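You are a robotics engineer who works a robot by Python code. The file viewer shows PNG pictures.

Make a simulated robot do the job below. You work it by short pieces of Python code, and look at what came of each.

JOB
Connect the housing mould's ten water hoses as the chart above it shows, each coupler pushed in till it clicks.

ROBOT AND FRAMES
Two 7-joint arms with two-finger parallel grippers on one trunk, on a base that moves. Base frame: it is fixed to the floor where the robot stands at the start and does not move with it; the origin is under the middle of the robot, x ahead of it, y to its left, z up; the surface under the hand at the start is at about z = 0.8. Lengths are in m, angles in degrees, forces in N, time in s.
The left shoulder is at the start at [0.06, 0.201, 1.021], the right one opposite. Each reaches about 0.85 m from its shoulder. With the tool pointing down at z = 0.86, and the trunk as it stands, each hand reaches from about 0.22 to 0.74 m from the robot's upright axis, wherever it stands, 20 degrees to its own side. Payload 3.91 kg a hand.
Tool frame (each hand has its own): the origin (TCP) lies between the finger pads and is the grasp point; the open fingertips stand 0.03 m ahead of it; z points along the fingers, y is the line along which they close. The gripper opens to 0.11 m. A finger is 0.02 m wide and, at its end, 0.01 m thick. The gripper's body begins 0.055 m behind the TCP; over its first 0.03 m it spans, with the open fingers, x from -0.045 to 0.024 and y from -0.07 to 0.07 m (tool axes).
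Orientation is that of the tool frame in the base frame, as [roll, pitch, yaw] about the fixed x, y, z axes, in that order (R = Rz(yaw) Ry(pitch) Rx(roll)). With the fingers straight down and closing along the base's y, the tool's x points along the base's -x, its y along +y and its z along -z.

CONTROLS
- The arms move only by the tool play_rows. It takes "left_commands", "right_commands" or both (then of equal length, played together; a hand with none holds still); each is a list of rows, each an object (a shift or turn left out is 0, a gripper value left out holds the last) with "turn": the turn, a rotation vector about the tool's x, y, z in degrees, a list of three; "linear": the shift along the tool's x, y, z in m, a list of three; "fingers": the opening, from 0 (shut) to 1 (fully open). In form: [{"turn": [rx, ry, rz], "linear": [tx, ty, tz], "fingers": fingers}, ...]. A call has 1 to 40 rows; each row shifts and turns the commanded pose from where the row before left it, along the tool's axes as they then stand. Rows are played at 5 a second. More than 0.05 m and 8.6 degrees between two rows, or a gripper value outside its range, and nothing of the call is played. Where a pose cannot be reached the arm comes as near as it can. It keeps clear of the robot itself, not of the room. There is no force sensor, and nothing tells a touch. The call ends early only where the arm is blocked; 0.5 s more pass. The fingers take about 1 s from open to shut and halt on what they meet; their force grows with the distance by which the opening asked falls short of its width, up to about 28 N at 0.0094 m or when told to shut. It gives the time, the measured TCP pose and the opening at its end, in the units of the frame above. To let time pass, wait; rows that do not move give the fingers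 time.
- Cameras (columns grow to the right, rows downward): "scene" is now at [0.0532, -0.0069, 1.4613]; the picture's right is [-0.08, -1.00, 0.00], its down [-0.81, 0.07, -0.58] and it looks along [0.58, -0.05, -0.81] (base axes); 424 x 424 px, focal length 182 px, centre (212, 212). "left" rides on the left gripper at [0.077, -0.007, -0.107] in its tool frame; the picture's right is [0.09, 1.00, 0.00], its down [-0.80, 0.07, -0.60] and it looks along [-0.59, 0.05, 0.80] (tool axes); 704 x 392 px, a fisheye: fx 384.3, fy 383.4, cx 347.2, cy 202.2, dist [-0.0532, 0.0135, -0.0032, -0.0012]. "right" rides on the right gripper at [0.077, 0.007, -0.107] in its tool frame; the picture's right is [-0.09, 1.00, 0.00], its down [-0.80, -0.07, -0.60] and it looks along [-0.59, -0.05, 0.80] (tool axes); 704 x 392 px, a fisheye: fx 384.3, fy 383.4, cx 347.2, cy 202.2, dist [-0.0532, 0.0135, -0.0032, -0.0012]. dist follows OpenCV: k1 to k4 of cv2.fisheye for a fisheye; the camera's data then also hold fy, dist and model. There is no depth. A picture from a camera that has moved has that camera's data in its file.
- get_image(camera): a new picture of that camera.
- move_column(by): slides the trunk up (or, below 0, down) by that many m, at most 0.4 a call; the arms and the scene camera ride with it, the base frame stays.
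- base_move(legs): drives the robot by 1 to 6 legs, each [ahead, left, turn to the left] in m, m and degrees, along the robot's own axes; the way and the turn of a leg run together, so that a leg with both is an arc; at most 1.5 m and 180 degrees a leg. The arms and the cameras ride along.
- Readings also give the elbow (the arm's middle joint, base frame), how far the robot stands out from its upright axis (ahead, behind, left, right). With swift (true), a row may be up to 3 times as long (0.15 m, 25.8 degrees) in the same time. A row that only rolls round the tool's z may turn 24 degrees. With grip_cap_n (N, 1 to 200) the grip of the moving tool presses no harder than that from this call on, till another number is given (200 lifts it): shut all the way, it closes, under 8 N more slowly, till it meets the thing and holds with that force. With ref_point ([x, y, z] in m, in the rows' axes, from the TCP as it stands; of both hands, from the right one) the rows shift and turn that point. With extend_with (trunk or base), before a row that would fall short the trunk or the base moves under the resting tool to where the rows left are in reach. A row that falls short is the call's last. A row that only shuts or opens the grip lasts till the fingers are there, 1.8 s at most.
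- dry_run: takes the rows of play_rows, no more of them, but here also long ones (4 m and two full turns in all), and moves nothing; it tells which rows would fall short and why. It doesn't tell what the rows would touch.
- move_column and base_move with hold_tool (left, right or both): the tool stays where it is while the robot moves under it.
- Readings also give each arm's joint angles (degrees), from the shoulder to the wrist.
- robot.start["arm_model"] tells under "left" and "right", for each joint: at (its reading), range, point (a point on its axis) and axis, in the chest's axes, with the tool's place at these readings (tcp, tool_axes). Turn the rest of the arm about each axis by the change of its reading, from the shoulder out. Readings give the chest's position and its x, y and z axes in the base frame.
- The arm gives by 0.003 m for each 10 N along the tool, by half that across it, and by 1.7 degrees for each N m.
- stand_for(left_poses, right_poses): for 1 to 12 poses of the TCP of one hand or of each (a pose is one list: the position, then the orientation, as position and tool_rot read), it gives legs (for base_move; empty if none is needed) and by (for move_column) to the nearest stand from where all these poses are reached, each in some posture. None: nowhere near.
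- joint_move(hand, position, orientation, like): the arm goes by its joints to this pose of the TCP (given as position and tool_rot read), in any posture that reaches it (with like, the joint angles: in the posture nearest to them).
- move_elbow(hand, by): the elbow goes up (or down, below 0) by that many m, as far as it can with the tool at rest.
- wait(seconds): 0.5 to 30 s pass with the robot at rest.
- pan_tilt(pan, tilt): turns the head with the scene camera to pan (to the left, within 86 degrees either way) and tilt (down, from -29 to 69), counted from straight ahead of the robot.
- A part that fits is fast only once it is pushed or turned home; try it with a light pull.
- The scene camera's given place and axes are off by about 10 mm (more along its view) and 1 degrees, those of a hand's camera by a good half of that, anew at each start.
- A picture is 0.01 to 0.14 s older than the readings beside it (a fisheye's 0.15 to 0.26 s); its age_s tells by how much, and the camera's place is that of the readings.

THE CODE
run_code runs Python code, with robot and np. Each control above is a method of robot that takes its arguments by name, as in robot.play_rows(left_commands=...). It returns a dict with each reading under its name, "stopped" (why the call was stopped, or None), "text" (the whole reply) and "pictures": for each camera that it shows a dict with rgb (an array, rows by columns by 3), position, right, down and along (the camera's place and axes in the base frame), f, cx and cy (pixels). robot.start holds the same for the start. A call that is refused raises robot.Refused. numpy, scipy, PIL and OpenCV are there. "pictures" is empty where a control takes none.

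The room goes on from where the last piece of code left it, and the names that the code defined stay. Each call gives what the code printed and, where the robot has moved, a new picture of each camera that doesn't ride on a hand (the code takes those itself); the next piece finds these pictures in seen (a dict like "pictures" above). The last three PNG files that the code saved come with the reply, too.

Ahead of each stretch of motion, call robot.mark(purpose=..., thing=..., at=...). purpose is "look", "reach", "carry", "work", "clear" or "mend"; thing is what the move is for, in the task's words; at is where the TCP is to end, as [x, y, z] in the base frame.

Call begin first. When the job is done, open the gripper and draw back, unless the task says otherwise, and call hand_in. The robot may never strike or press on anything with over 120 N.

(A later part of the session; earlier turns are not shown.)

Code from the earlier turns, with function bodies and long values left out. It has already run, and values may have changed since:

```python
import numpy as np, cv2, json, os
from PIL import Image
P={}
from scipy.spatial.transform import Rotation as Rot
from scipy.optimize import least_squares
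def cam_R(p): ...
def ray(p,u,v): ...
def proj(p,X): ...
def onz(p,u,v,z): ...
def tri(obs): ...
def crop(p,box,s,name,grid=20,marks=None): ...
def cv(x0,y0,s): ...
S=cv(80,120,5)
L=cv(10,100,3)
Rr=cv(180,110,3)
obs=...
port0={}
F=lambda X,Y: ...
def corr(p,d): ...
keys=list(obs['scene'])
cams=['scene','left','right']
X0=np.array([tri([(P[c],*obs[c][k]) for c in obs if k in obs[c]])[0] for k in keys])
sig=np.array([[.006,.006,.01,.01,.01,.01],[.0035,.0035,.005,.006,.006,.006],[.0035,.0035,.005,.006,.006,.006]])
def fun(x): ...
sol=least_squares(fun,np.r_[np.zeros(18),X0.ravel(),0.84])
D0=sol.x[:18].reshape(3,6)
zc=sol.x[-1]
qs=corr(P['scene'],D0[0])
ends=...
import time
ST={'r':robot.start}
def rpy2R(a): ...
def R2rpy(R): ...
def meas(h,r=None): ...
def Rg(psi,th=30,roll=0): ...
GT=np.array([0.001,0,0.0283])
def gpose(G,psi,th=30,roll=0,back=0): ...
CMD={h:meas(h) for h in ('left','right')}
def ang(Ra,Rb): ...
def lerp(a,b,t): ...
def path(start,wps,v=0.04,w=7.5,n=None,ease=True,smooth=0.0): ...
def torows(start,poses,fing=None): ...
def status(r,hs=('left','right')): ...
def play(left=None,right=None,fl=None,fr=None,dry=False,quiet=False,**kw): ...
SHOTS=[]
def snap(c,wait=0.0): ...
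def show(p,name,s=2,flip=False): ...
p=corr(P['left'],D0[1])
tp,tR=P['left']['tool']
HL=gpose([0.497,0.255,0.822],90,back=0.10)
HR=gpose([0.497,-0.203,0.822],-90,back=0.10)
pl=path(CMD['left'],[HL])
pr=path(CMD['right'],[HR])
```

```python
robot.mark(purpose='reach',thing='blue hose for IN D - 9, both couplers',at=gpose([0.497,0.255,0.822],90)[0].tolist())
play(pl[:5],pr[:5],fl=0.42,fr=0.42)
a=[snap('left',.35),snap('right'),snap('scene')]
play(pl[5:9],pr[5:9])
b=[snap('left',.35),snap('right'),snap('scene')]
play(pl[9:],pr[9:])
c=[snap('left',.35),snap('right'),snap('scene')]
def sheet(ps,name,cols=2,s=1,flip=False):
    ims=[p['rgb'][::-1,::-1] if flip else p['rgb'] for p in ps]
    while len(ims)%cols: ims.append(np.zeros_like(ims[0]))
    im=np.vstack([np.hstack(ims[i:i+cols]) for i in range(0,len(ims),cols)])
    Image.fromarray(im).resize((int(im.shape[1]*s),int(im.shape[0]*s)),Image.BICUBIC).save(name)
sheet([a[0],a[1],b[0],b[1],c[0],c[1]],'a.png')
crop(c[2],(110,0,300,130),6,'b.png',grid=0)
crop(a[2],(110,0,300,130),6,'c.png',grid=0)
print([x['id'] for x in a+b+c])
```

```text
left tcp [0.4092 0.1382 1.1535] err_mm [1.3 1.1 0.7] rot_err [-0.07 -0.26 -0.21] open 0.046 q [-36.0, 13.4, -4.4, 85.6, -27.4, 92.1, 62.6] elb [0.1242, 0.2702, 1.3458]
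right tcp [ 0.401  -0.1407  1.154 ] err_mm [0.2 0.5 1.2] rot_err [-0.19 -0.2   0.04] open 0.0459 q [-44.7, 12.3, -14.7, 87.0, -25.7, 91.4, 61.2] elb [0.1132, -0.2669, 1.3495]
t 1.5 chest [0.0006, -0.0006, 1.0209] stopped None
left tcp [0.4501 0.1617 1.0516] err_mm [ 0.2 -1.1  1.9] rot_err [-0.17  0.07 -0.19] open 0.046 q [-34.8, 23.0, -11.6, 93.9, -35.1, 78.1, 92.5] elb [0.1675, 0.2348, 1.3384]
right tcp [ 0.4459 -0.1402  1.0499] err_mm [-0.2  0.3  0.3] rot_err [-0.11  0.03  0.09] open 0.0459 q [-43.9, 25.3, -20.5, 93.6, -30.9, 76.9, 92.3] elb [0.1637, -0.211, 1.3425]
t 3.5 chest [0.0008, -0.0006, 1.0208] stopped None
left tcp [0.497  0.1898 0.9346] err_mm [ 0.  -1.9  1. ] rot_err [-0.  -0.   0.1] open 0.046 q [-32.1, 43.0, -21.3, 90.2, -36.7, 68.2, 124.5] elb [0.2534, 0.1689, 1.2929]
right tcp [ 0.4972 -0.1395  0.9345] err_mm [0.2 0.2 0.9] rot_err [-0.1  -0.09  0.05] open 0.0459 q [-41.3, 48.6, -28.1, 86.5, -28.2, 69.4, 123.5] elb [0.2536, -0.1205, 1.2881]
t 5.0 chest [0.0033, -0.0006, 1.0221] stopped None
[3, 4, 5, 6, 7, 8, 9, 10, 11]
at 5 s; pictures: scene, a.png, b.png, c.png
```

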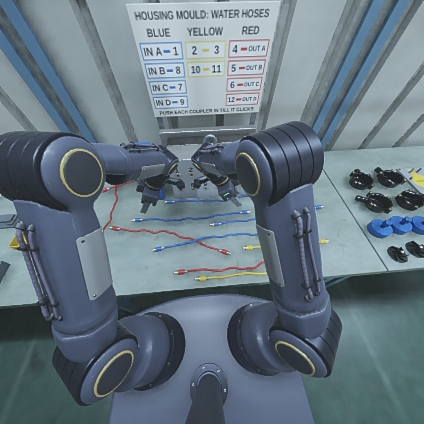

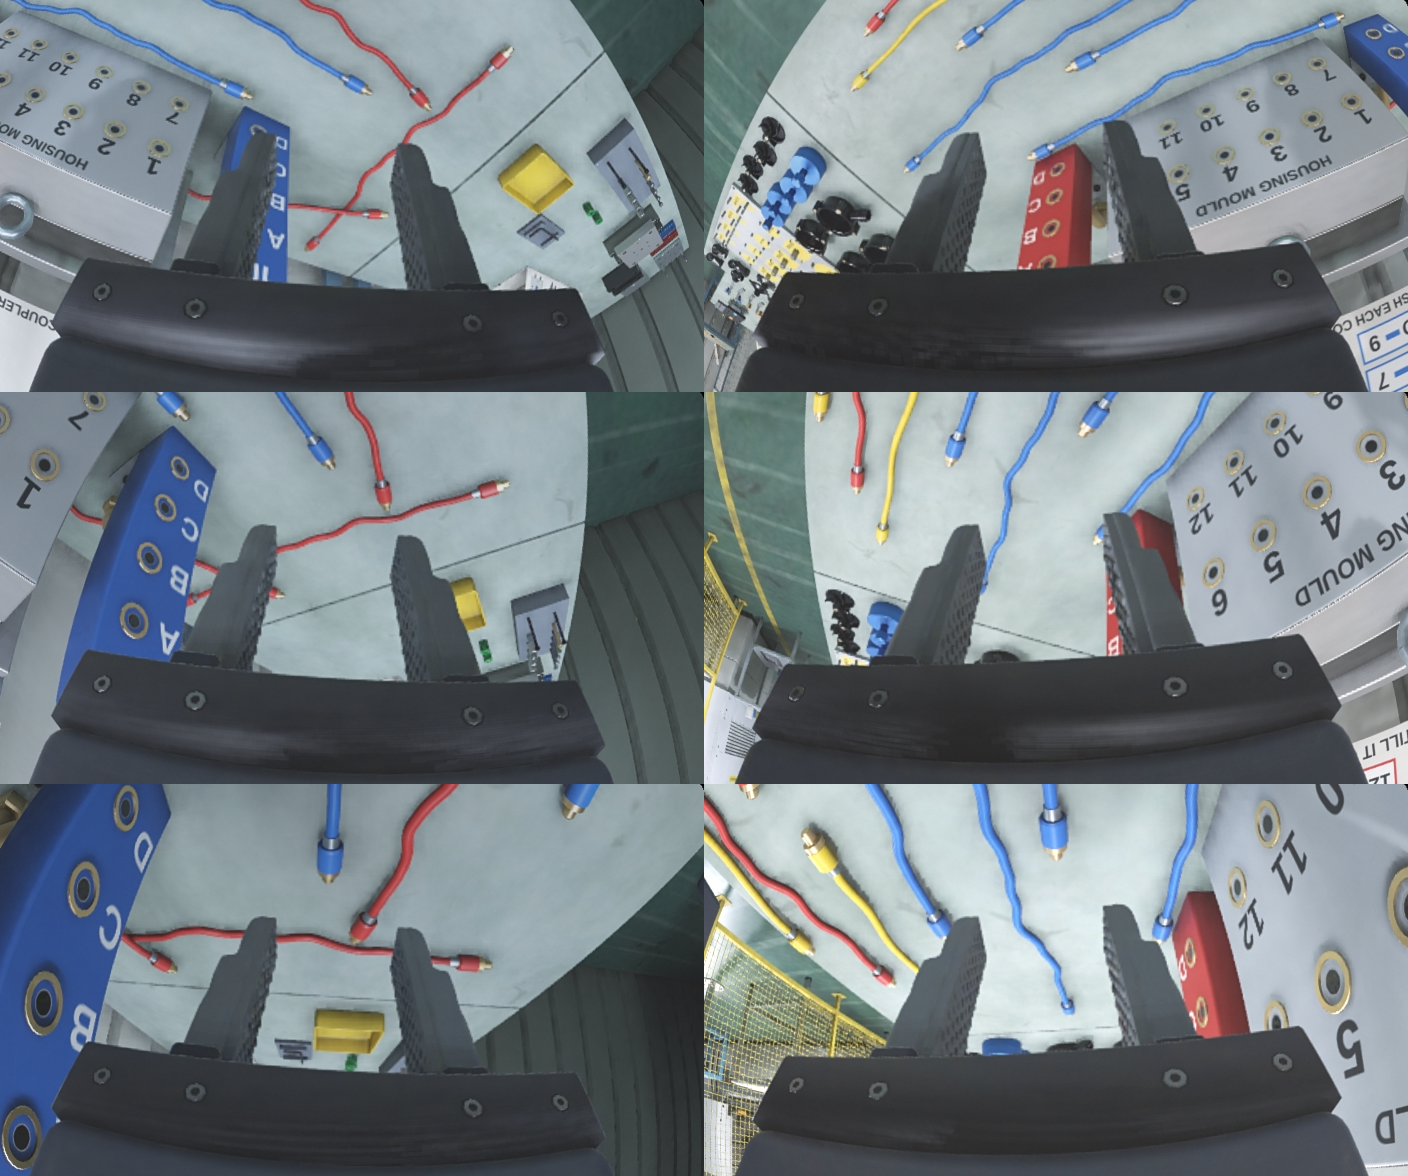

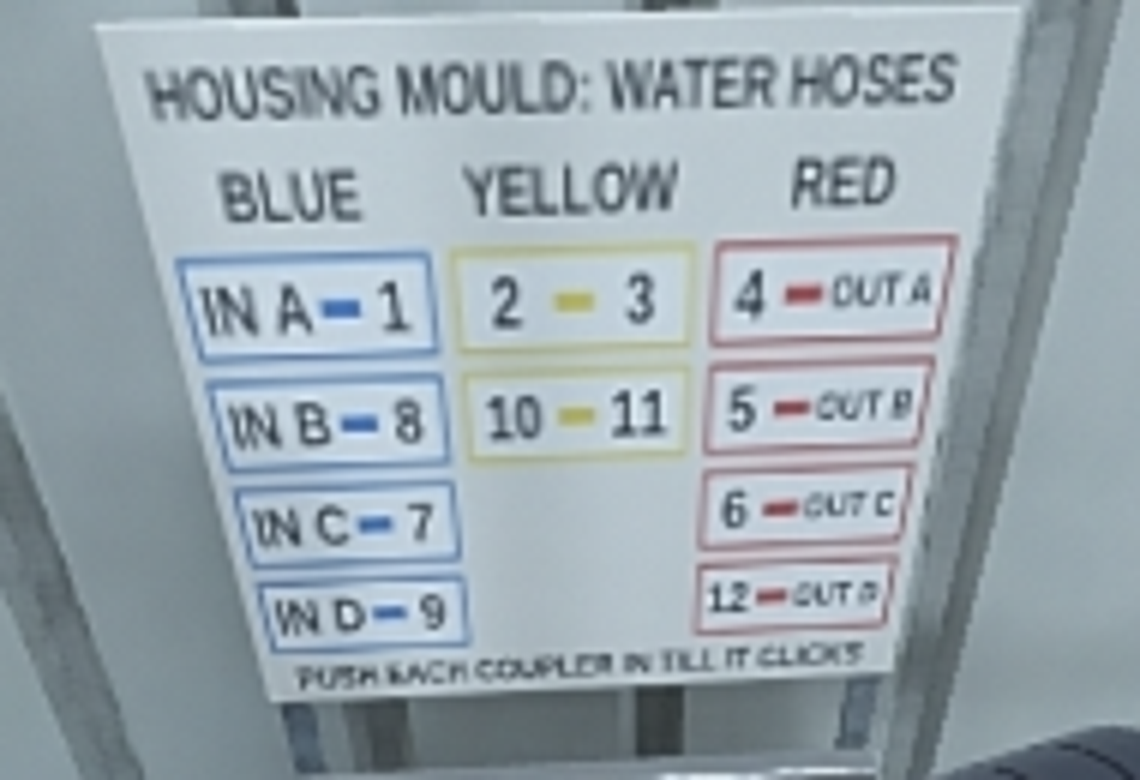

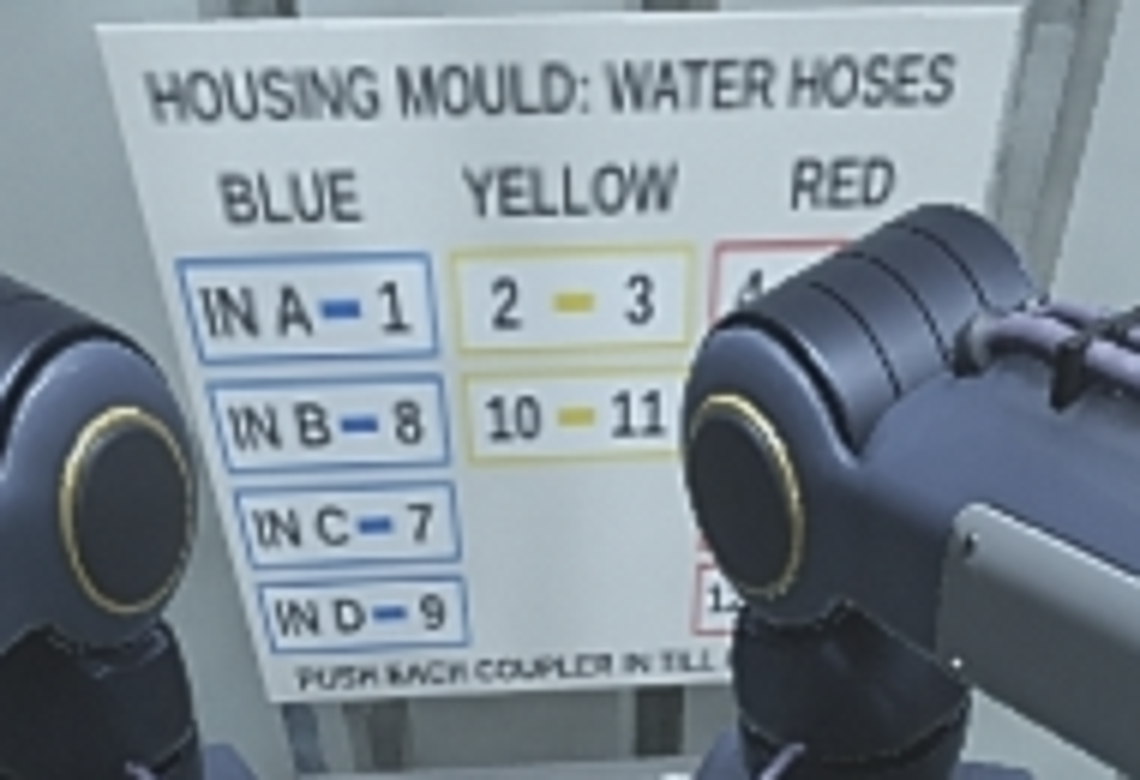

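```python
PORT={k:X.copy() for k,X in zip(keys,sol.x[18:-1].reshape(-1,3)) if not(isinstance(k,str) and k[0] in 'BYR')}
DC={'scene':D0[0].copy(),'left':D0[1].copy(),'right':D0[2].copy()}
def C(p): return corr(p,DC[p['cam']])
def rect(q,X,e1,e2,half=(0.02,0.02),res=0.0002):
    a=np.arange(-half[0],half[0]+1e-9,res);b=np.arange(-half[1],half[1]+1e-9,res)
    W=X+a[None,:,None]*np.array(e1)+b[:,None,None]*np.array(e2)
    uv=proj(q,W).astype(np.float32)
    return cv2.remap(q['rgb'],uv[...,0],uv[...,1],cv2.INTER_CUBIC,borderMode=cv2.BORDER_CONSTANT,borderValue=(255,255,255)),W
def findport(q,X,half=0.016):
    im,W=rect(q,X,[0,-1,0],[0,0,-1],(half,half))
    g=im.astype(np.float32).max(2)
    yy,xx=np.mgrid[-45:46,-45:46];rr=np.hypot(xx,yy)*0.2
    K=(rr<3.5)/np.sum(rr<3.5)-((rr>5.5)&(rr<8.5))/np.sum((rr>5.5)&(rr<8.5))
    s=-cv2.filter2D(g,-1,K.astype(np.float32),borderType=cv2.BORDER_REPLICATE)
    m=20;s[:m]=0;s[-m:]=0;s[:,:m]=0;s[:,-m:]=0
    i,j=np.unravel_index(s.argmax(),s.shape)
    Y,Xx=np.mgrid[:g.shape[0],:g.shape[1]];ci,cj=i,j
    for _ in range(5):
        r=np.hypot(Y-ci,Xx-cj)*.2
        lo=np.median(g[r<2]);hi=np.median(g[(r>5.5)&(r<7)])
        w=np.clip((lo+0.7*(hi-lo)-g)/(0.4*(hi-lo)+1e-6),0,1)*(r<5.8)
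        if w.sum()<1: return None,0,0,im
        ci,cj=(w*Y).sum()/w.sum(),(w*Xx).sum()/w.sum()
    Xw=X+np.array([0,-1,0])*(cj*.0002-half)+np.array([0,0,-1])*(ci*.0002-half)
    rad=np.sqrt(w.sum()/np.pi)*.2
    im=im.copy();cv2.drawMarker(im,(int(round(cj)),int(round(ci))),(255,0,0),cv2.MARKER_CROSS,10)
    return proj(q,Xw),s[i,j],rad,im
def scan(ps,name='a.png',half=0.016,thr=45):
    out=[];tiles=[]
    for p in ps:
        q=C(p)
        for k,X in PORT.items():
            u=proj(q,X)
            if not(8<u[0]<696 and 8<u[1]<330) or (X-q['position'])@q['along']<0.02: continue
            uv,sc,rad,im=findport(q,X,half)
            if uv is None or sc<thr or not 3.0<rad<5.2: continue
            out.append((p['id'],k,uv));im=cv2.resize(im,(120,120),interpolation=cv2.INTER_AREA)
            cv2.putText(im,f"{p['id']}:{k} {sc:.0f} {rad:.1f}",(1,11),0,.4,(255,255,0),1);tiles.append(im)
    if tiles and name:
        while len(tiles)%11: tiles.append(np.zeros_like(tiles[0]))
        Image.fromarray(np.vstack([np.hstack(tiles[i:i+11]) for i in range(0,len(tiles),11)])).save(name)
    return out
PO=scan([p for p in SHOTS if p['cam']!='scene'])
print(len(PO))
crop(SHOTS[9],(230,30,430,170),6,'b.png')
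crop(SHOTS[10],(250,10,450,150),6,'c.png')
```

```text
74
at 5 s; pictures: a.png, b.png, c.png
```

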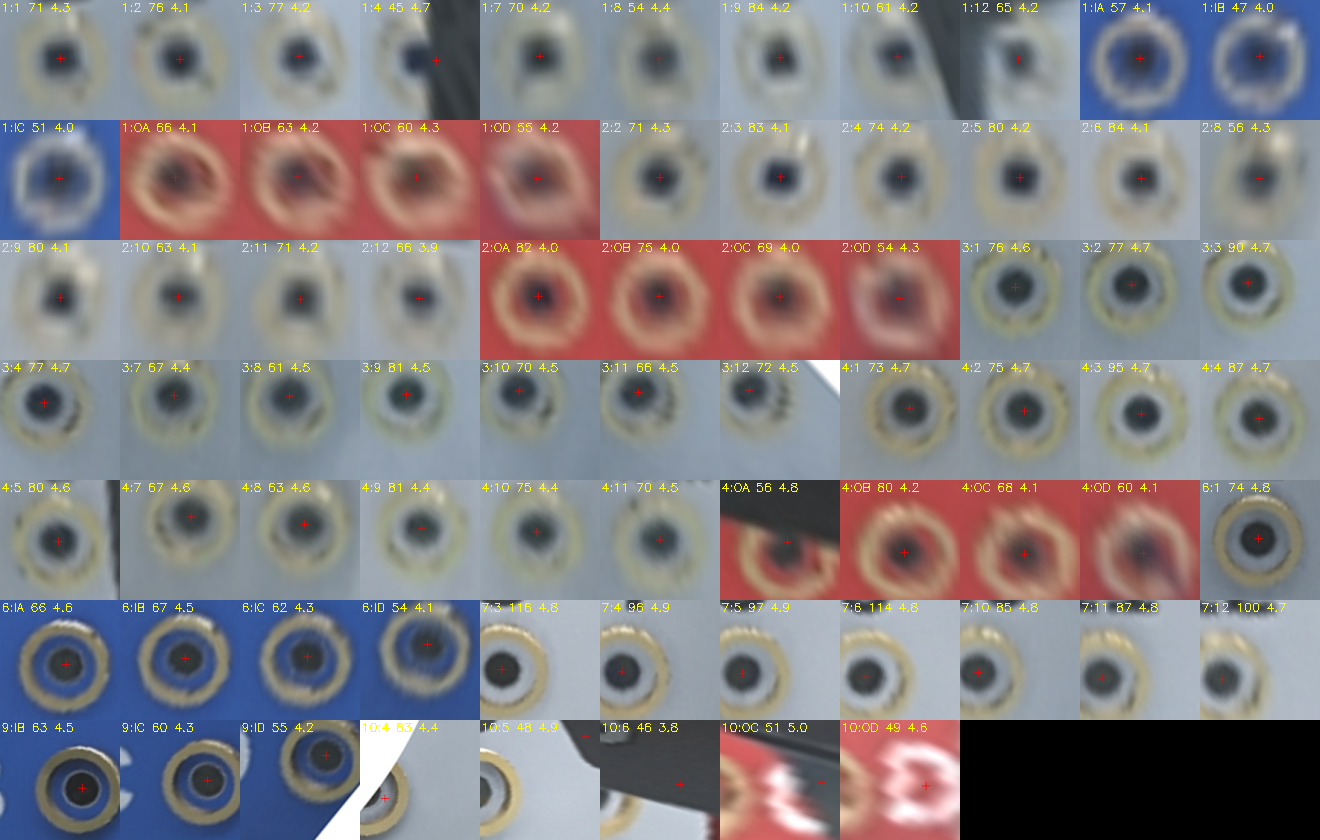

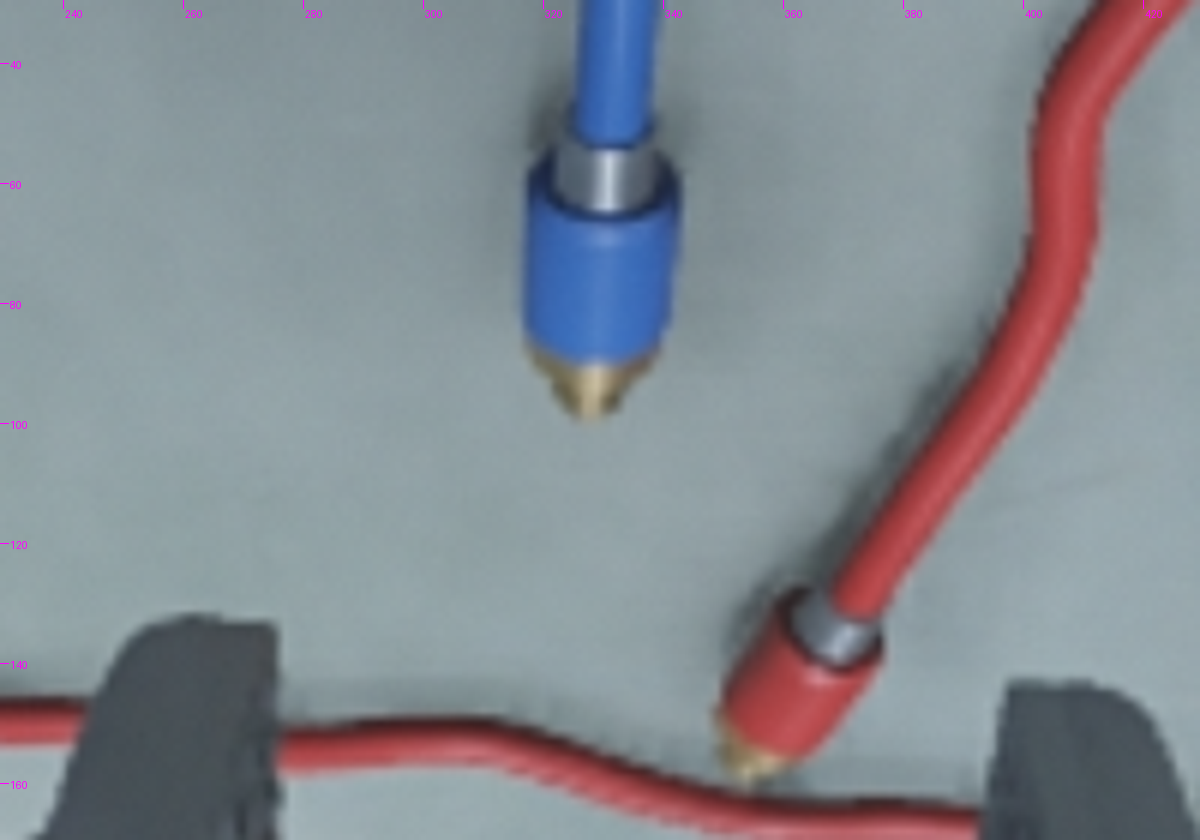

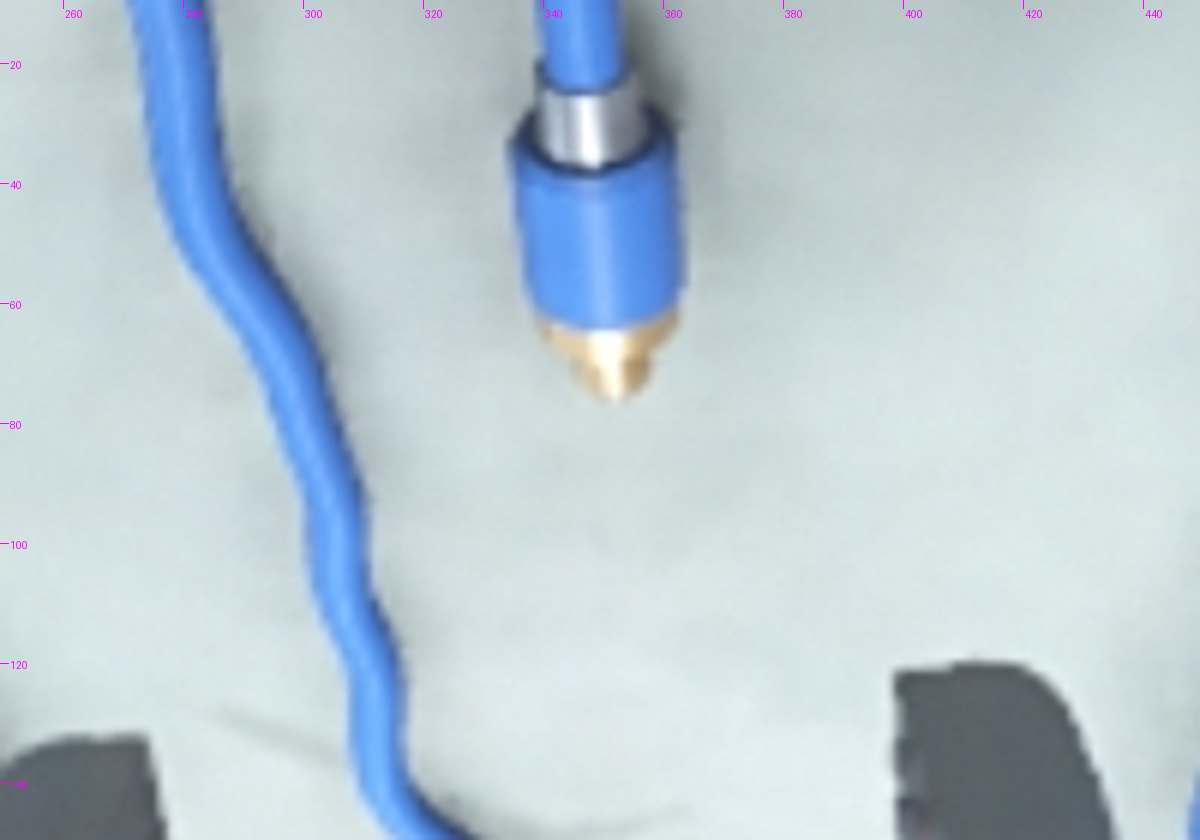

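```python
bad={(1,4),(4,'OA'),(1,12)}
PO=[o for o in PO if (o[0],o[1]) not in bad and o[0]!=10]
def ports_of(m):
    x0,y0,z0,yaw,dy,dz,xi,yi,xo,yo,zm,dm=m
    Rz=Rot.from_rotvec([0,0,yaw]).as_matrix();o=np.array([x0,y0,0]);D={}
    for i in range(12): D[i+1]=o+Rz@np.array([0,(2.5-i%6)*dy,z0+(dz if i<6 else 0)])
    for j,l in enumerate('DCBA'):
        D['I'+l]=o+Rz@np.array([xi,yi,zm+j*dm]);D['O'+l]=o+Rz@np.array([xo,yo,zm+j*dm])
    return D
M=np.array([.603,-.067,.868,0,.054,.084,0,.243,0,-.243,.855,.0525])
INTR={'left':np.zeros(2),'right':np.zeros(2)}
SD={}
def corr2(p,d,k=(0,0),sd=None):
    q=corr(p,d)
    if p['cam']!='scene':
        q['f']=p['f']*(1+k[0]);q['fy']=p['fy']*(1+k[0]);dd=np.array(p['dist']).copy();dd[0]+=k[1];q['dist']=dd
        if sd is not None:
            Rs=Rot.from_rotvec(sd[3:]).as_matrix();t=p['tool'][0]
            q['position']=t+Rs@(q['position']-t)+sd[:3]
            for a in('right','down','along'): q[a]=Rs@q[a]
    return q
def C(p,use=True): return corr2(p,DC[p['cam']],INTR.get(p['cam'],(0,0)),SD.get(p['id']) if use else None)
LM={};LO=[]   # landmarks and their observations
def BA(verbose=True,sp=.0004,sr=.0018):
    global M,PORT
    ids=sorted({o[0] for o in PO}|{o[0] for o in LO});lk=list(LM)
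    byid={i:([o for o in PO if o[0]==i],[o for o in LO if o[0]==i]) for i in ids}
    x0=np.r_[DC['left'],DC['right'],INTR['left'],INTR['right'],M,np.concatenate([SD.get(i,np.zeros(6)) for i in ids]),np.array([LM[k] for k in lk]).ravel()]
    n=len(ids);sg=np.array([.004,.004,.005,.008,.008,.008])
    def f(x,det=False):
        D={'left':x[:6],'right':x[6:12]};K={'left':x[12:14],'right':x[14:16]};m=x[16:28];sd=x[28:28+6*n].reshape(n,6);lm=x[28+6*n:].reshape(-1,3)
        PP=ports_of(m);r=[x[:6]/sg,x[6:12]/sg,x[12:16]/[.004,.003,.004,.003],(sd/([sp]*3+[sr]*3)).ravel(),[m[6]/.002,m[8]/.002]];dd={}
        for j,i in enumerate(ids):
            p=SHOTS[i];q=corr2(p,D[p['cam']],K[p['cam']],sd[j]);a,b=byid[i]
            X=np.array([PP[o[1]] for o in a]+[lm[lk.index(o[1])] for o in b]);e=proj(q,X)-np.array([o[2] for o in a+b])
            dd[i]=e;r.append((e/np.array([.2]*len(a)+[.5]*len(b))[:,None]).ravel())
        return dd if det else np.concatenate(r)
    s=least_squares(f,x0,loss='soft_l1',f_scale=2.5,x_scale=1e-3);x=s.x
    DC['left'],DC['right']=x[:6],x[6:12];INTR['left'],INTR['right']=x[12:14],x[14:16];M=x[16:28];PORT=ports_of(M)
    for j,i in enumerate(ids): SD[i]=x[28+6*j:34+6*j]
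    for j,k in enumerate(lk): LM[k]=x[28+6*n+3*j:31+6*n+3*j]
    sdv=np.sqrt(np.diag(np.linalg.inv(s.jac.T@s.jac)))
    if verbose:
        print('cost',s.cost,len(s.fun));print('L',x[:6],x[12:14],'sd',sdv[:6]);print('R',x[6:12],x[14:16],'sd',sdv[6:12]);print('M',M,'sd',sdv[16:28])
        for i,e in f(x,True).items(): print(i,SHOTS[i]['cam'],len(e),'rms %.2f max %.2f'%(np.sqrt((e**2).mean()),abs(e).max()),np.round(SD[i][:3]*1e3,2),np.round(np.degrees(SD[i][3:]),2))
BA()
PO=scan([p for p in SHOTS if p['cam']!='scene'],half=.013)
```

```text
cost 52.91467993366828 192
L [ 0.0032 -0.0028  0.0041 -0.0054  0.0121  0.0014] [-0.0017 -0.0008] sd [0.001  0.0022 0.0017 0.0018 0.0028 0.0021]
R [ 0.002   0.0006  0.0098 -0.0006  0.0052 -0.0032] [-0.0009  0.0003] sd [0.001  0.0023 0.0017 0.002  0.0024 0.0024]
M [ 0.6093 -0.0609  0.8583  0.002   0.0539  0.0849  0.0005  0.2447  0.0005 -0.2448  0.8434  0.0531] sd [0.0008 0.001  0.0029 0.0023 0.0002 0.0003 0.0006 0.0007 0.0005 0.0007 0.0028 0.0002]
1 left 14 rms 0.09 max 0.21 [-0.02  0.14 -0.13] [ 0.01 -0.08  0.25]
2 right 14 rms 0.10 max 0.16 [ 0.19 -0.2  -0.56] [-0.03 -0.02 -0.19]
3 left 10 rms 0.06 max 0.10 [-0.21 -0.02  0.07] [-0.    0.15 -0.17]
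4 right 13 rms 0.09 max 0.24 [-0.9   0.73  0.67] [0.12 0.27 0.8 ]
6 left 5 rms 0.04 max 0.07 [0.43 0.02 0.26] [-0.   -0.11 -0.01]
7 right 7 rms 0.08 max 0.17 [ 0.46 -0.62 -0.04] [-0.18 -0.13 -0.08]
9 left 3 rms 0.14 max 0.20 [-0.1  -0.01 -0.24] [-0.02  0.08 -0.  ]
at 5 s; pictures: a.png
```

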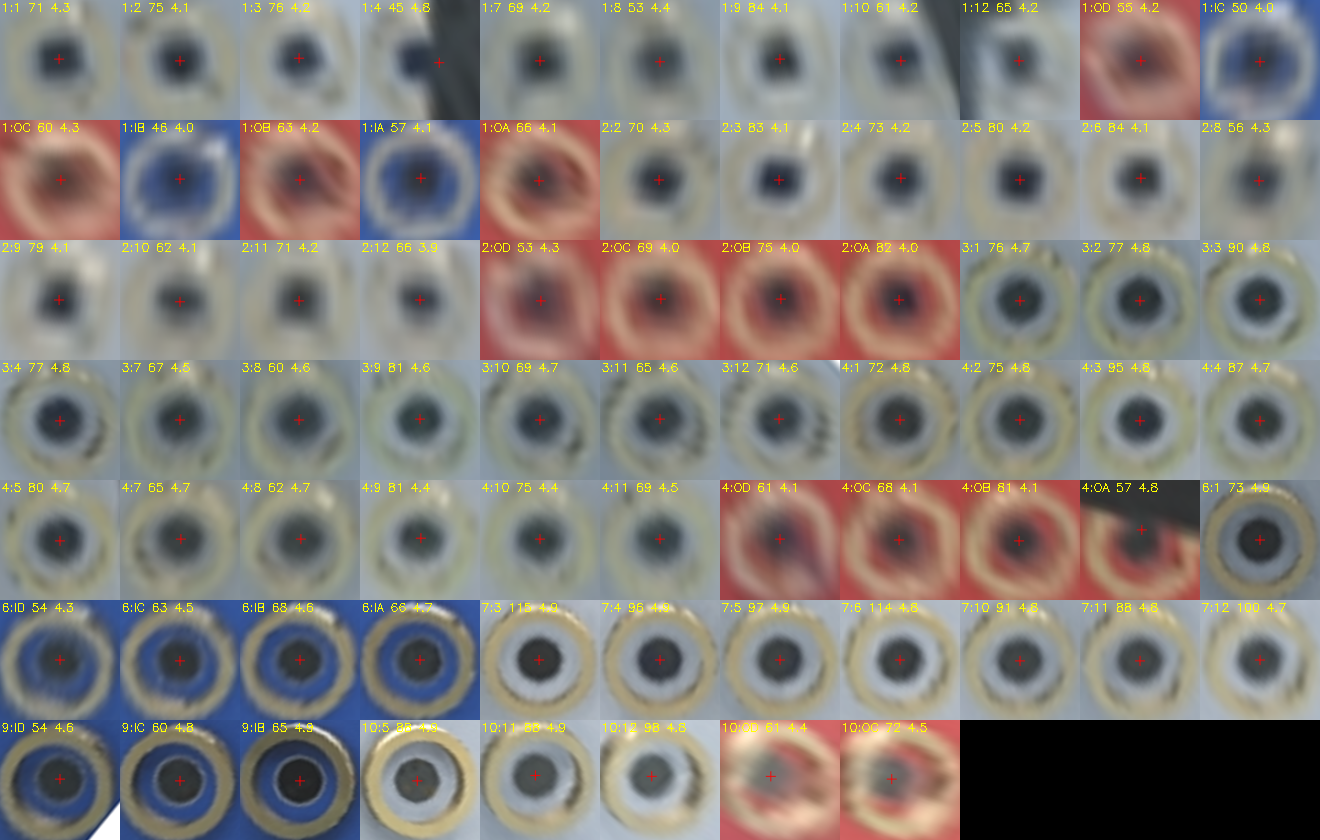

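```python
PO=[o for o in PO if (o[0],o[1]) not in bad and not(o[0]==10 and isinstance(o[1],str))]
def tiles(lst,name,cols,s=8,w=40,h=60):
    ims=[np.array(crop(p,(int(x-w//2),int(y-h//2),int(x-w//2)+w,int(y-h//2)+h),s,None,grid=10,marks=m)) for p,x,y,m in lst]
    while len(ims)%cols: ims.append(np.zeros_like(ims[0]))
    Image.fromarray(np.vstack([np.hstack(ims[i:i+cols]) for i in range(0,len(ims),cols)])).save(name)
tiles([(SHOTS[1],198,152,None),(SHOTS[1],470,170,None),(SHOTS[9],272,155,None),(SHOTS[9],398,162,None),(SHOTS[2],202,162,None),(SHOTS[2],482,140,None),(SHOTS[10],275,152,None),(SHOTS[10],400,143,None)],'a.png',4,s=8,w=40,h=64)
```

```text
at 5 s; pictures: a.png
```

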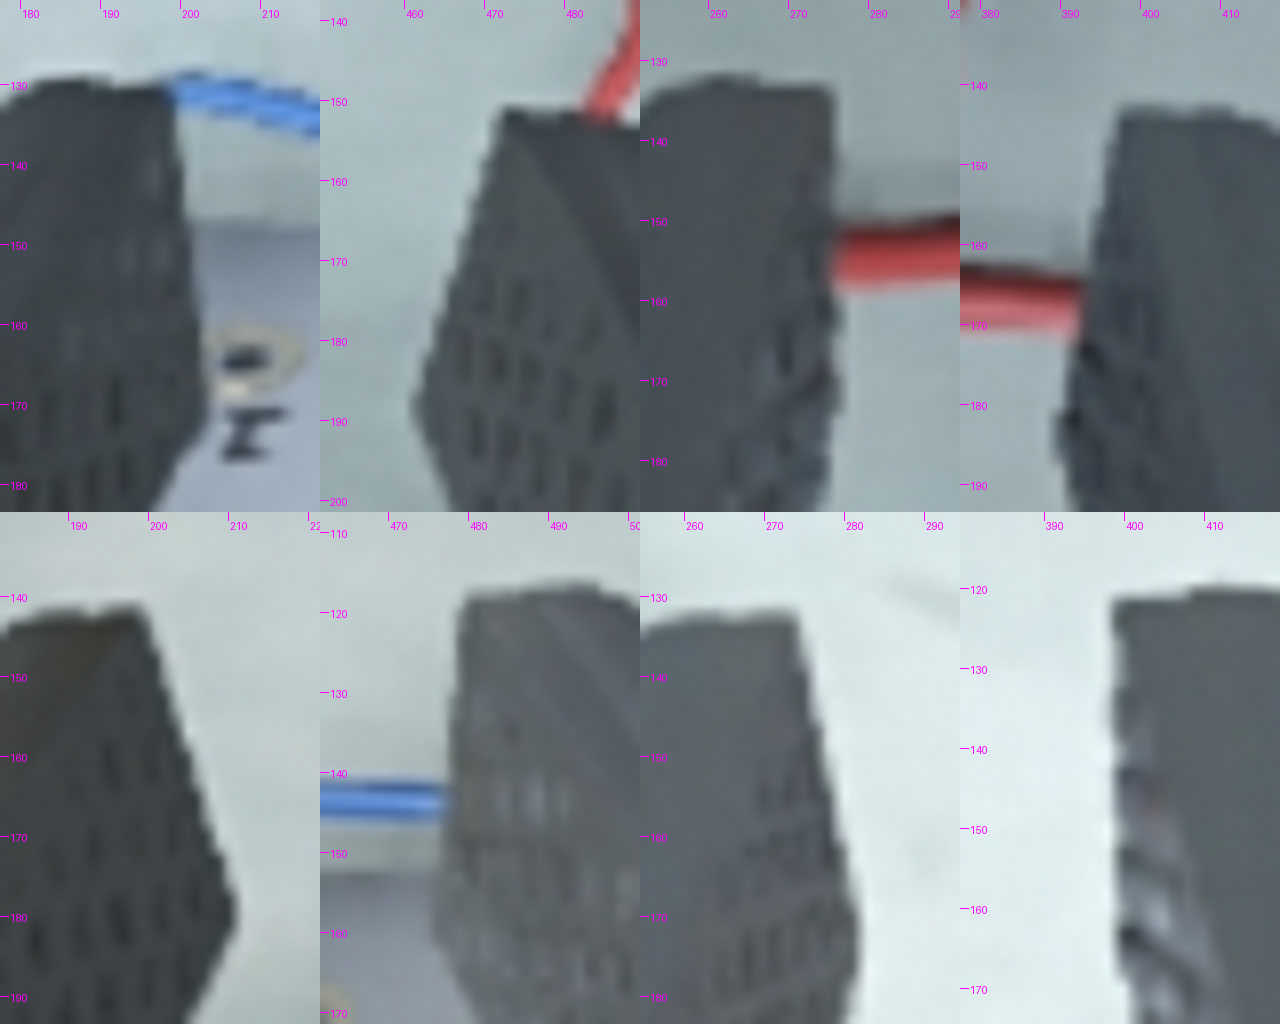

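```python
FO=[(1,-1,0,(199.1,130.3)),(1,-1,1,(203.7,170.8)),(1,1,0,(472.2,150.6)),(1,1,1,(461,188.5)),
(9,-1,0,(275.6,133.4)),(9,-1,1,(276.9,172.5)),(9,1,0,(397.2,142.8)),(9,1,1,(389.5,182)),
(2,-1,0,(199.4,140.9)),(2,-1,1,(211.5,179.5)),(2,1,0,(479.5,117.8)),(2,1,1,(475.5,159.1)),
(10,-1,0,(274.1,131.8)),(10,-1,1,(282.2,171.8)),(10,1,0,(398.5,121.5)),(10,1,1,(399.1,162.1))]
# mean nominal camera pose in the tool frame
def camtool(h):
    ps=[p for p in SHOTS if p['cam']==h]
    t=np.mean([p['tool'][1].T@(p['position']-p['tool'][0]) for p in ps],0)
    Rs=Rot.from_matrix([p['tool'][1].T@cam_R(p) for p in ps])
    print(h,t,np.std([p['tool'][1].T@(p['position']-p['tool'][0]) for p in ps],0),np.degrees((Rs*Rs.mean().inv()).as_rotvec()).std(0))
    R=Rs.mean().as_matrix();q={k:ps[0][k] for k in('f','fy','cx','cy','dist','model','cam')}
    q.update(position=t,right=R[:,0],down=R[:,1],along=R[:,2]);return q
CT={h:camtool(h) for h in('left','right')}
FC=np.array([.01,.03,0.])
def BA(verbose=True,sp=.0006,sr=.003,list_shots=True):
    global M,PORT,FC
    ids=sorted({o[0] for o in PO}|{o[0] for o in LO});lk=list(LM)
    byid={i:([o for o in PO if o[0]==i],[o for o in LO if o[0]==i]) for i in ids}
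    n=len(ids);sg=np.array([.004,.004,.005,.008,.008,.008])
    x0=np.r_[DC['left'],DC['right'],INTR['left'],INTR['right'],M,FC,np.concatenate([SD.get(i,np.zeros(6)) for i in ids]),np.array([LM[k] for k in lk]).ravel()]
    def f(x,det=False):
        D={'left':x[:6],'right':x[6:12]};K={'left':x[12:14],'right':x[14:16]};m=x[16:28];fc=x[28:31];sd=x[31:31+6*n].reshape(n,6);lm=x[31+6*n:].reshape(-1,3)
        PP=ports_of(m);r=[x[:6]/sg,x[6:12]/sg,x[12:16]/[.002,.002,.002,.002],(sd/([sp]*3+[sr]*3)).ravel(),[m[6]/.001,m[8]/.001],(fc-[.01,.03,0])/[.001,.001,.0005]];dd={}
        qt={h:corr2(CT[h],D[h],K[h]) for h in D}
        e=np.array([proj(qt[SHOTS[i]['cam']],[fc[0]*(1-2*far),s*(SHOTS[i]['open']/2+fc[2]),fc[1]])-uv for i,s,far,uv in FO]);dd['f']=e
        r.append((e/np.array([[.4,.4+far] for _,_,far,_ in FO])).ravel())
        for j,i in enumerate(ids):
            p=SHOTS[i];q=corr2(p,D[p['cam']],K[p['cam']],sd[j]);a,b=byid[i]
            X=np.array([PP[o[1]] for o in a]+[lm[lk.index(o[1])] for o in b]);e=proj(q,X)-np.array([o[2] for o in a+b])
            dd[i]=e;r.append((e/np.array([.2]*len(a)+[.4]*len(b))[:,None]).ravel())
        return dd if det else np.concatenate(r)
    s=least_squares(f,x0,loss='soft_l1',f_scale=3,x_scale=1e-3);x=s.x
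    DC['left'],DC['right']=x[:6],x[6:12];INTR['left'],INTR['right']=x[12:14],x[14:16];M=x[16:28];PORT=ports_of(M);FC=x[28:31]
    for j,i in enumerate(ids): SD[i]=x[31+6*j:37+6*j]
    for j,k in enumerate(lk): LM[k]=x[31+6*n+3*j:34+6*n+3*j]
    sdv=np.sqrt(np.diag(np.linalg.inv(s.jac.T@s.jac)))
    if verbose:
        print('cost',s.cost,len(s.fun));print('L',x[:6],x[12:14],'sd',sdv[:6]);print('R',x[6:12],x[14:16],'sd',sdv[6:12]);print('M',M,'sd',sdv[16:28]);print('FC',FC,sdv[28:31])
        if list_shots:
          for i,e in f(x,True).items():
            if i=='f': print('finger rms',np.sqrt((e**2).mean(0)))
            else: print(i,SHOTS[i]['cam'],len(e),'rms %.2f max %.2f'%(np.sqrt((e**2).mean()),abs(e).max()),np.round(SD[i][:3]*1e3,2),np.round(np.degrees(SD[i][3:]),2))
BA()
for nm,o in {'B1L':[(3,356,84),(6,319,446-392),(9,329,858-784)],'B1R':[(4,1083-704,62),(7,1096-704,414-392),(10,1053-704,832-784)]}.items():
    print(nm,tri([(C(SHOTS[i]),u,v) for i,u,v in o]))
```

```text
left [ 0.0782 -0.007  -0.1063] [0.0012 0.0006 0.0003] [0.1036 0.0563 0.085 ]
right [ 0.0771  0.0072 -0.1073] [0.0005 0.0011 0.0003] [0.0455 0.1466 0.0714]
Traceback (most recent call last):
  File "code10", line 44, in <module>
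    BA()
    ~~^^
  File "code10", line 33, in BA
    s=least_squares(f,x0,loss='soft_l1',f_scale=3,x_scale=1e-3);x=s.x
  File "code10", line 26, in f
    e=np.array([proj(qt[SHOTS[i]['cam']],[fc[0]*(1-2*far),s*(SHOTS[i]['open']/2+fc[2]),fc[1]])-uv for i,s,far,uv in FO]);dd['f']=e
                                                             ~~~~~~~~^^^^^^^^
KeyError: 'open'
at 5 s; pictures: none, as the robot has not moved
```

```python
SHOTS[1]['open']=.1101;SHOTS[2]['open']=.1099
for p in SHOTS:
    if p['cam']!='scene': print(p['id'],p['cam'],p['tool'][1].T@(p['position']-p['tool'][0]),(p['tool'][1].T@cam_R(p)).T.ravel(),p['age_s'])
for h in('left','right'):
    q=robot.get_image(camera=h);p=q['pictures'][h];print(q['taken'],p['position'],p['along'],SHOTS[9 if h=='left' else 10]['position'],SHOTS[9 if h=='left' else 10]['along'])
    o=SHOTS[9 if h=='left' else 10]
    print('shift',cv2.phaseCorrelate(np.float32(p['rgb'][:120,:,2]),np.float32(o['rgb'][:120,:,2])))
print(open('now.json').read()[:1500])
BA()
for nm,o in {'B1L':[(3,356,84),(6,319,446-392),(9,329,858-784)],'B1R':[(4,1083-704,62),(7,1096-704,414-392),(10,1053-704,832-784)]}.items():
    print(nm,tri([(C(SHOTS[i]),u,v) for i,u,v in o]))
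```

```text
1 left [ 0.0762 -0.0073 -0.1063] [ 0.0871  0.9962  0.0036 -0.8008  0.072  -0.5947 -0.5927  0.0489  0.804 ] 0.197
2 right [ 0.0772  0.008  -0.1073] [-0.0862  0.9964 -0.0001 -0.7986 -0.0691 -0.5978 -0.5957 -0.0514  0.8016] 0.231
3 left [ 0.0788 -0.0077 -0.1069] [ 0.0887  0.996  -0.0002 -0.8018  0.0712 -0.5934 -0.5911  0.0528  0.8048] 0.19
4 right [ 0.0763  0.0056 -0.1074] [-0.0878  0.9961 -0.0008 -0.8015 -0.0713 -0.5937 -0.5915 -0.0514  0.8046] 0.224
6 left [ 0.0785 -0.0061 -0.106 ] [ 0.0901  0.9959 -0.0011 -0.8002  0.0716 -0.5955 -0.593   0.0546  0.8034] 0.197
7 right [ 0.0778  0.007  -0.1068] [-0.0891  0.996  -0.0003 -0.8024 -0.0718 -0.5925 -0.59   -0.0526  0.8057] 0.231
9 left [ 0.0791 -0.0069 -0.1062] [ 0.091   0.9959  0.     -0.8002  0.0731 -0.5954 -0.5928  0.0541  0.8036] 0.19
10 right [ 0.0773  0.0084 -0.1078] [-0.0892  0.996   0.001  -0.7999 -0.0711 -0.5959 -0.5935 -0.054   0.8031] 0.224
 [0.5041 0.0682 0.987 ] [-0.0557  0.9151 -0.3995] [0.5041 0.0682 0.987 ] [-0.0557  0.9151 -0.3995]
shift ((-0.012838773279383986, 0.017578778895568803), 0.9986498163364552)
 [ 0.5054 -0.0186  0.989 ] [-0.0526 -0.9163 -0.3972] [ 0.5054 -0.0186  0.989 ] [-0.0526 -0.9163 -0.3972]
shift ((0.008188334979195133, 0.0015125939610669548), 0.9923378600014581)
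{"scene": "pics/020_scene"}
cost 43.7285414369713 239
L [ 0.0034 -0.001   0.0033 -0.0056  0.0103  0.0021] [-0.0014 -0.0007] sd [0.0004 0.0006 0.0007 0.002  0.0023 0.0014]
R [ 0.0026  0.0017  0.0085 -0.0018  0.0033 -0.0012] [-0.      0.0006] sd [0.0003 0.0006 0.0007 0.002  0.0021 0.0014]
M [ 0.6103 -0.061   0.8596  0.0012  0.0539  0.0849 -0.      0.2448  0.0001 -0.2447  0.8453  0.0531] sd [0.0005 0.0004 0.0009 0.0016 0.0001 0.0002 0.0005 0.0005 0.0004 0.0005 0.001  0.0001]
FC [0.0094 0.0297 0.0007] [0.0001 0.0008 0.0001]
finger rms [0.3045 0.7128]
1 left 14 rms 0.09 max 0.20 [-0.47  0.43 -0.15] [ 0.03 -0.09  0.28]
2 right 14 rms 0.08 max 0.16 [ 0.21 -0.2  -0.73] [-0.02  0.02 -0.12]
3 left 10 rms 0.04 max 0.07 [-0.12 -0.    0.  ] [-0.    0.17 -0.15]
4 right 13 rms 0.08 max 0.22 [-0.89  0.52  0.97] [0.16 0.35 0.9 ]
6 left 5 rms 0.04 max 0.06 [ 0.63 -0.08  0.17] [-0.   -0.13 -0.03]
7 right 7 rms 0.06 max 0.14 [ 0.66 -0.64 -0.37] [-0.17 -0.13 -0.04]
9 left 3 rms 0.10 max 0.15 [ 0.45 -0.16 -0.14] [-0.02  0.07 -0.02]
10 right 3 rms 0.05 max 0.07 [-0.51  0.13  0.3 ] [-0.08  0.1  -0.03]
B1L (array([0.5025, 0.2622, 0.8075]), [array([-1.2, -0.8]), array([1.2, 3. ]), array([ 0.8, -2.1])])
B1R (array([ 0.5039, -0.1963,  0.8091]), [array([ 0.8, -1.1]), array([-0.8,  2. ]), array([ 0.5, -0.7])])
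at 5 s; pictures: none, as the robot has not moved
```

```python
DIM=dict(r1=.008,L1=.022,r2=.0075,L2=.005,r3=.0035,L3=.011,r4=.005,L4=.009,rh=.004)
_th=np.linspace(0,2*np.pi,28,endpoint=False)
def axis(yaw,pit): return np.array([np.cos(yaw)*np.cos(pit),np.sin(yaw)*np.cos(pit),np.sin(pit)])
def parts(d):
    a=d['L1']/2
    return [(3,-a-d['L4']-.006,-a-d['L4'],d['rh']),(2,-a-d['L4'],-a,d['r4']),(0,-a,a,d['r1']),(1,a,a+d['L2'],d['r2']),(4,a+d['L2'],a+d['L2']+d['L3'],d['r3'])]
def hulls(q,G,ax,d):
    e1=np.cross(ax,[0,0.01,1.]);e1/=np.linalg.norm(e1);e2=np.cross(ax,e1)
    c=np.cos(_th)[:,None]*e1+np.sin(_th)[:,None]*e2
    sc=(q['position']-G)@ax;out=[]
    for lab,s0,s1,r in sorted(parts(d),key=lambda t:-abs((t[1]+t[2])/2-sc)):
        uv=proj(q,np.vstack([G+ax*s0+r*c,G+ax*s1+r*c]));out.append((lab,uv))
    return out
def render(q,G,ax,d,box,ss=6,blur=0.9):
    x0,y0,x1,y1=box;im=np.full(((y1-y0)*ss,(x1-x0)*ss),5,np.uint8)
    for lab,uv in hulls(q,G,ax,d):
        h=cv2.convexHull((((uv-[x0,y0]+.5)*ss-.5)*16).round().astype(np.int32));cv2.fillConvexPoly(im,h,int(lab),8,4)
    out=[]
    for ls in([0,3],[1,4],[2],[5]):
        m=cv2.resize(np.isin(im,ls).astype(np.float32),(x1-x0,y1-y0),interpolation=cv2.INTER_AREA)
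        out.append(cv2.GaussianBlur(m,(0,0),blur))
    return np.stack(out,-1)
def feat(rgb):
    a=rgb.astype(np.float32);s=a.sum(2)+40
    return np.stack([(a[...,0]-a[...,1])/s,(a[...,2]-a[...,1])/s],-1)*100
class View:
    def __init__(s,q,G,ax,d,m=5):
        s.q=q;uv=np.vstack([u for _,u in hulls(q,G,ax,d)])
        s.box=(max(0,int(uv[:,0].min())-m),max(0,int(uv[:,1].min())-m),min(704,int(uv[:,0].max())+m+2),min(392,int(uv[:,1].max())+m+2))
        x0,y0,x1,y1=s.box;s.F=feat(q['rgb'])[y0:y1,x0:x1]
        a=d['L1']/2+d['L4'];e=proj(q,np.array([G-ax*(a+.003),G-ax*a]));dv=e[1]-e[0];dv/=np.linalg.norm(dv)
        Y,X=np.mgrid[y0:y1,x0:x1];s.w=(((X-e[0,0])*dv[0]+(Y-e[0,1])*dv[1])>0)
        s.w&=cv2.dilate((render(q,G,ax,d,s.box)[...,3]<.5).astype(np.uint8),np.ones((2*m-1,2*m-1),np.uint8))>0
    def res(s,G,ax,d):
        A=render(s.q,G,ax,d,s.box)[s.w];B=s.F[s.w]
        c=np.linalg.solve(A.T@A+1e-3*np.eye(4),A.T@B);sc=max(np.linalg.norm(c[0]-c[3]),8)
        return ((A@c-B)).ravel()/2
def gn(f,x0,h,it=12):
    x=np.array(x0,float);h=np.array(h,float);r=f(x);lam=1e-3
    for _ in range(it):
        J=np.stack([(f(x+e)-f(x-e))/2 for e in np.diag(h)],1);H=J.T@J;ok=False
        for _ in range(6):
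            dx=-np.linalg.solve(H+lam*np.diag(np.diag(H))+1e-9*np.eye(len(x)),J.T@r);r2=f(x+dx*h)
            if r2@r2<r@r: x=x+dx*h;r=r2;lam/=5;ok=True;break
            lam*=8
        if not ok or abs(dx).max()<.05: break
    return x,r
def overlay(q,G,ax,d=None,s=8,w=44,h=64,extra=None):
    d=d or DIM;c=proj(q,G);x0,y0=int(c[0]-w/2),int(c[1]-h/2)
    im=np.array(Image.fromarray(q['rgb']).crop((x0,y0,x0+w,y0+h)).resize((w*s,h*s),Image.BICUBIC))
    lab=np.full((h*s,w*s),9,np.uint8)
    for l,uv in hulls(q,G,ax,d):
        hh=cv2.convexHull((((uv-[x0,y0]+.5)*s-.5)*16).round().astype(np.int32));cv2.fillConvexPoly(lab,hh,int(l),8,4)
    e=(lab!=np.roll(lab,1,0))|(lab!=np.roll(lab,1,1));e&=(np.add.outer(np.arange(h*s),np.arange(w*s))//3%2==0)
    im[e]=(0,255,0)
    if extra is not None:
        for X in extra:
            u=(proj(q,X)-[x0,y0]+.5)*s;cv2.drawMarker(im,(int(u[0]),int(u[1])),(255,0,255),cv2.MARKER_CROSS,9)
    return im
def mosaic(ims,name,cols):
    ims=list(ims)
    while len(ims)%cols: ims.append(np.zeros_like(ims[0]))
    Image.fromarray(np.vstack([np.hstack(ims[i:i+cols]) for i in range(0,len(ims),cols)])).save(name)
sets=[([1,3,6,9],[.5025,.2622,.8075,np.pi/2,0]),([2,4,7,10],[.5039,-.1963,.809,-np.pi/2,0])]
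dk=['r1','L1','r2','L2','r3','L3','r4','L4']
x=np.r_[sets[0][1],sets[1][1],[DIM[k] for k in dk],np.zeros(16)]
for rep in range(2):
    d=dict(DIM,**dict(zip(dk,x[10:18])))
    VS=[[View(C(SHOTS[i]),x[5*j:5*j+3],axis(*x[5*j+3:5*j+5]),d) for i in s[0]] for j,s in enumerate(sets)]
    cx0=[[(v.q['cx'],v.q['cy']) for v in V] for V in VS]
    def f(x):
        d=dict(DIM,**dict(zip(dk,x[10:18])));r=[x[18:]/.05]
        for j,V in enumerate(VS):
            for k,v in enumerate(V):
                v.q['cx'],v.q['cy']=cx0[j][k]+x[18+8*j+2*k:20+8*j+2*k];r.append(v.res(x[5*j:5*j+3],axis(*x[5*j+3:5*j+5]),d))
        return np.concatenate(r)
    x,r=gn(f,x,[3e-4,3e-4,3e-4,.02,.02]*2+[3e-4]*8+[.4]*16,it=7)
    print(x[:5],x[5:10],dict(zip(dk,np.round(x[10:18]*1e3,1))),x[18:],r@r)
f(x);d=dict(DIM,**dict(zip(dk,x[10:18])))
mosaic([overlay(v.q,x[5*j:5*j+3],axis(*x[5*j+3:5*j+5]),d) for j,V in enumerate(VS) for v in V],'a.png',4)
```

```text
[0.5027 0.2608 0.8081 1.5769 0.0382] [ 0.5038 -0.195   0.8078 -1.5769  0.0376] {'r1': np.float64(8.3), 'L1': np.float64(21.0), 'r2': np.float64(6.8), 'L2': np.float64(7.9), 'r3': np.float64(4.1), 'L3': np.float64(7.6), 'r4': np.float64(5.8), 'L4': np.float64(8.9)} [-0.0307  0.0041 -0.0715  0.0691  0.0282  0.1487  0.0901 -0.075   0.0814 -0.0495  0.1079 -0.0028 -0.092  -0.0023  0.027   0.0397] 7195.37000910284
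[0.5027 0.2608 0.8081 1.5769 0.0382] [ 0.5038 -0.195   0.8078 -1.5769  0.0376] {'r1': np.float64(8.3), 'L1': np.float64(21.0), 'r2': np.float64(6.8), 'L2': np.float64(7.9), 'r3': np.float64(4.1), 'L3': np.float64(7.6), 'r4': np.float64(5.8), 'L4': np.float64(8.9)} [-0.0307  0.0041 -0.0715  0.0691  0.0282  0.1487  0.0901 -0.075   0.0814 -0.0495  0.1079 -0.0028 -0.092  -0.0023  0.027   0.0397] 7302.413279839948
at 5 s; pictures: a.png
```

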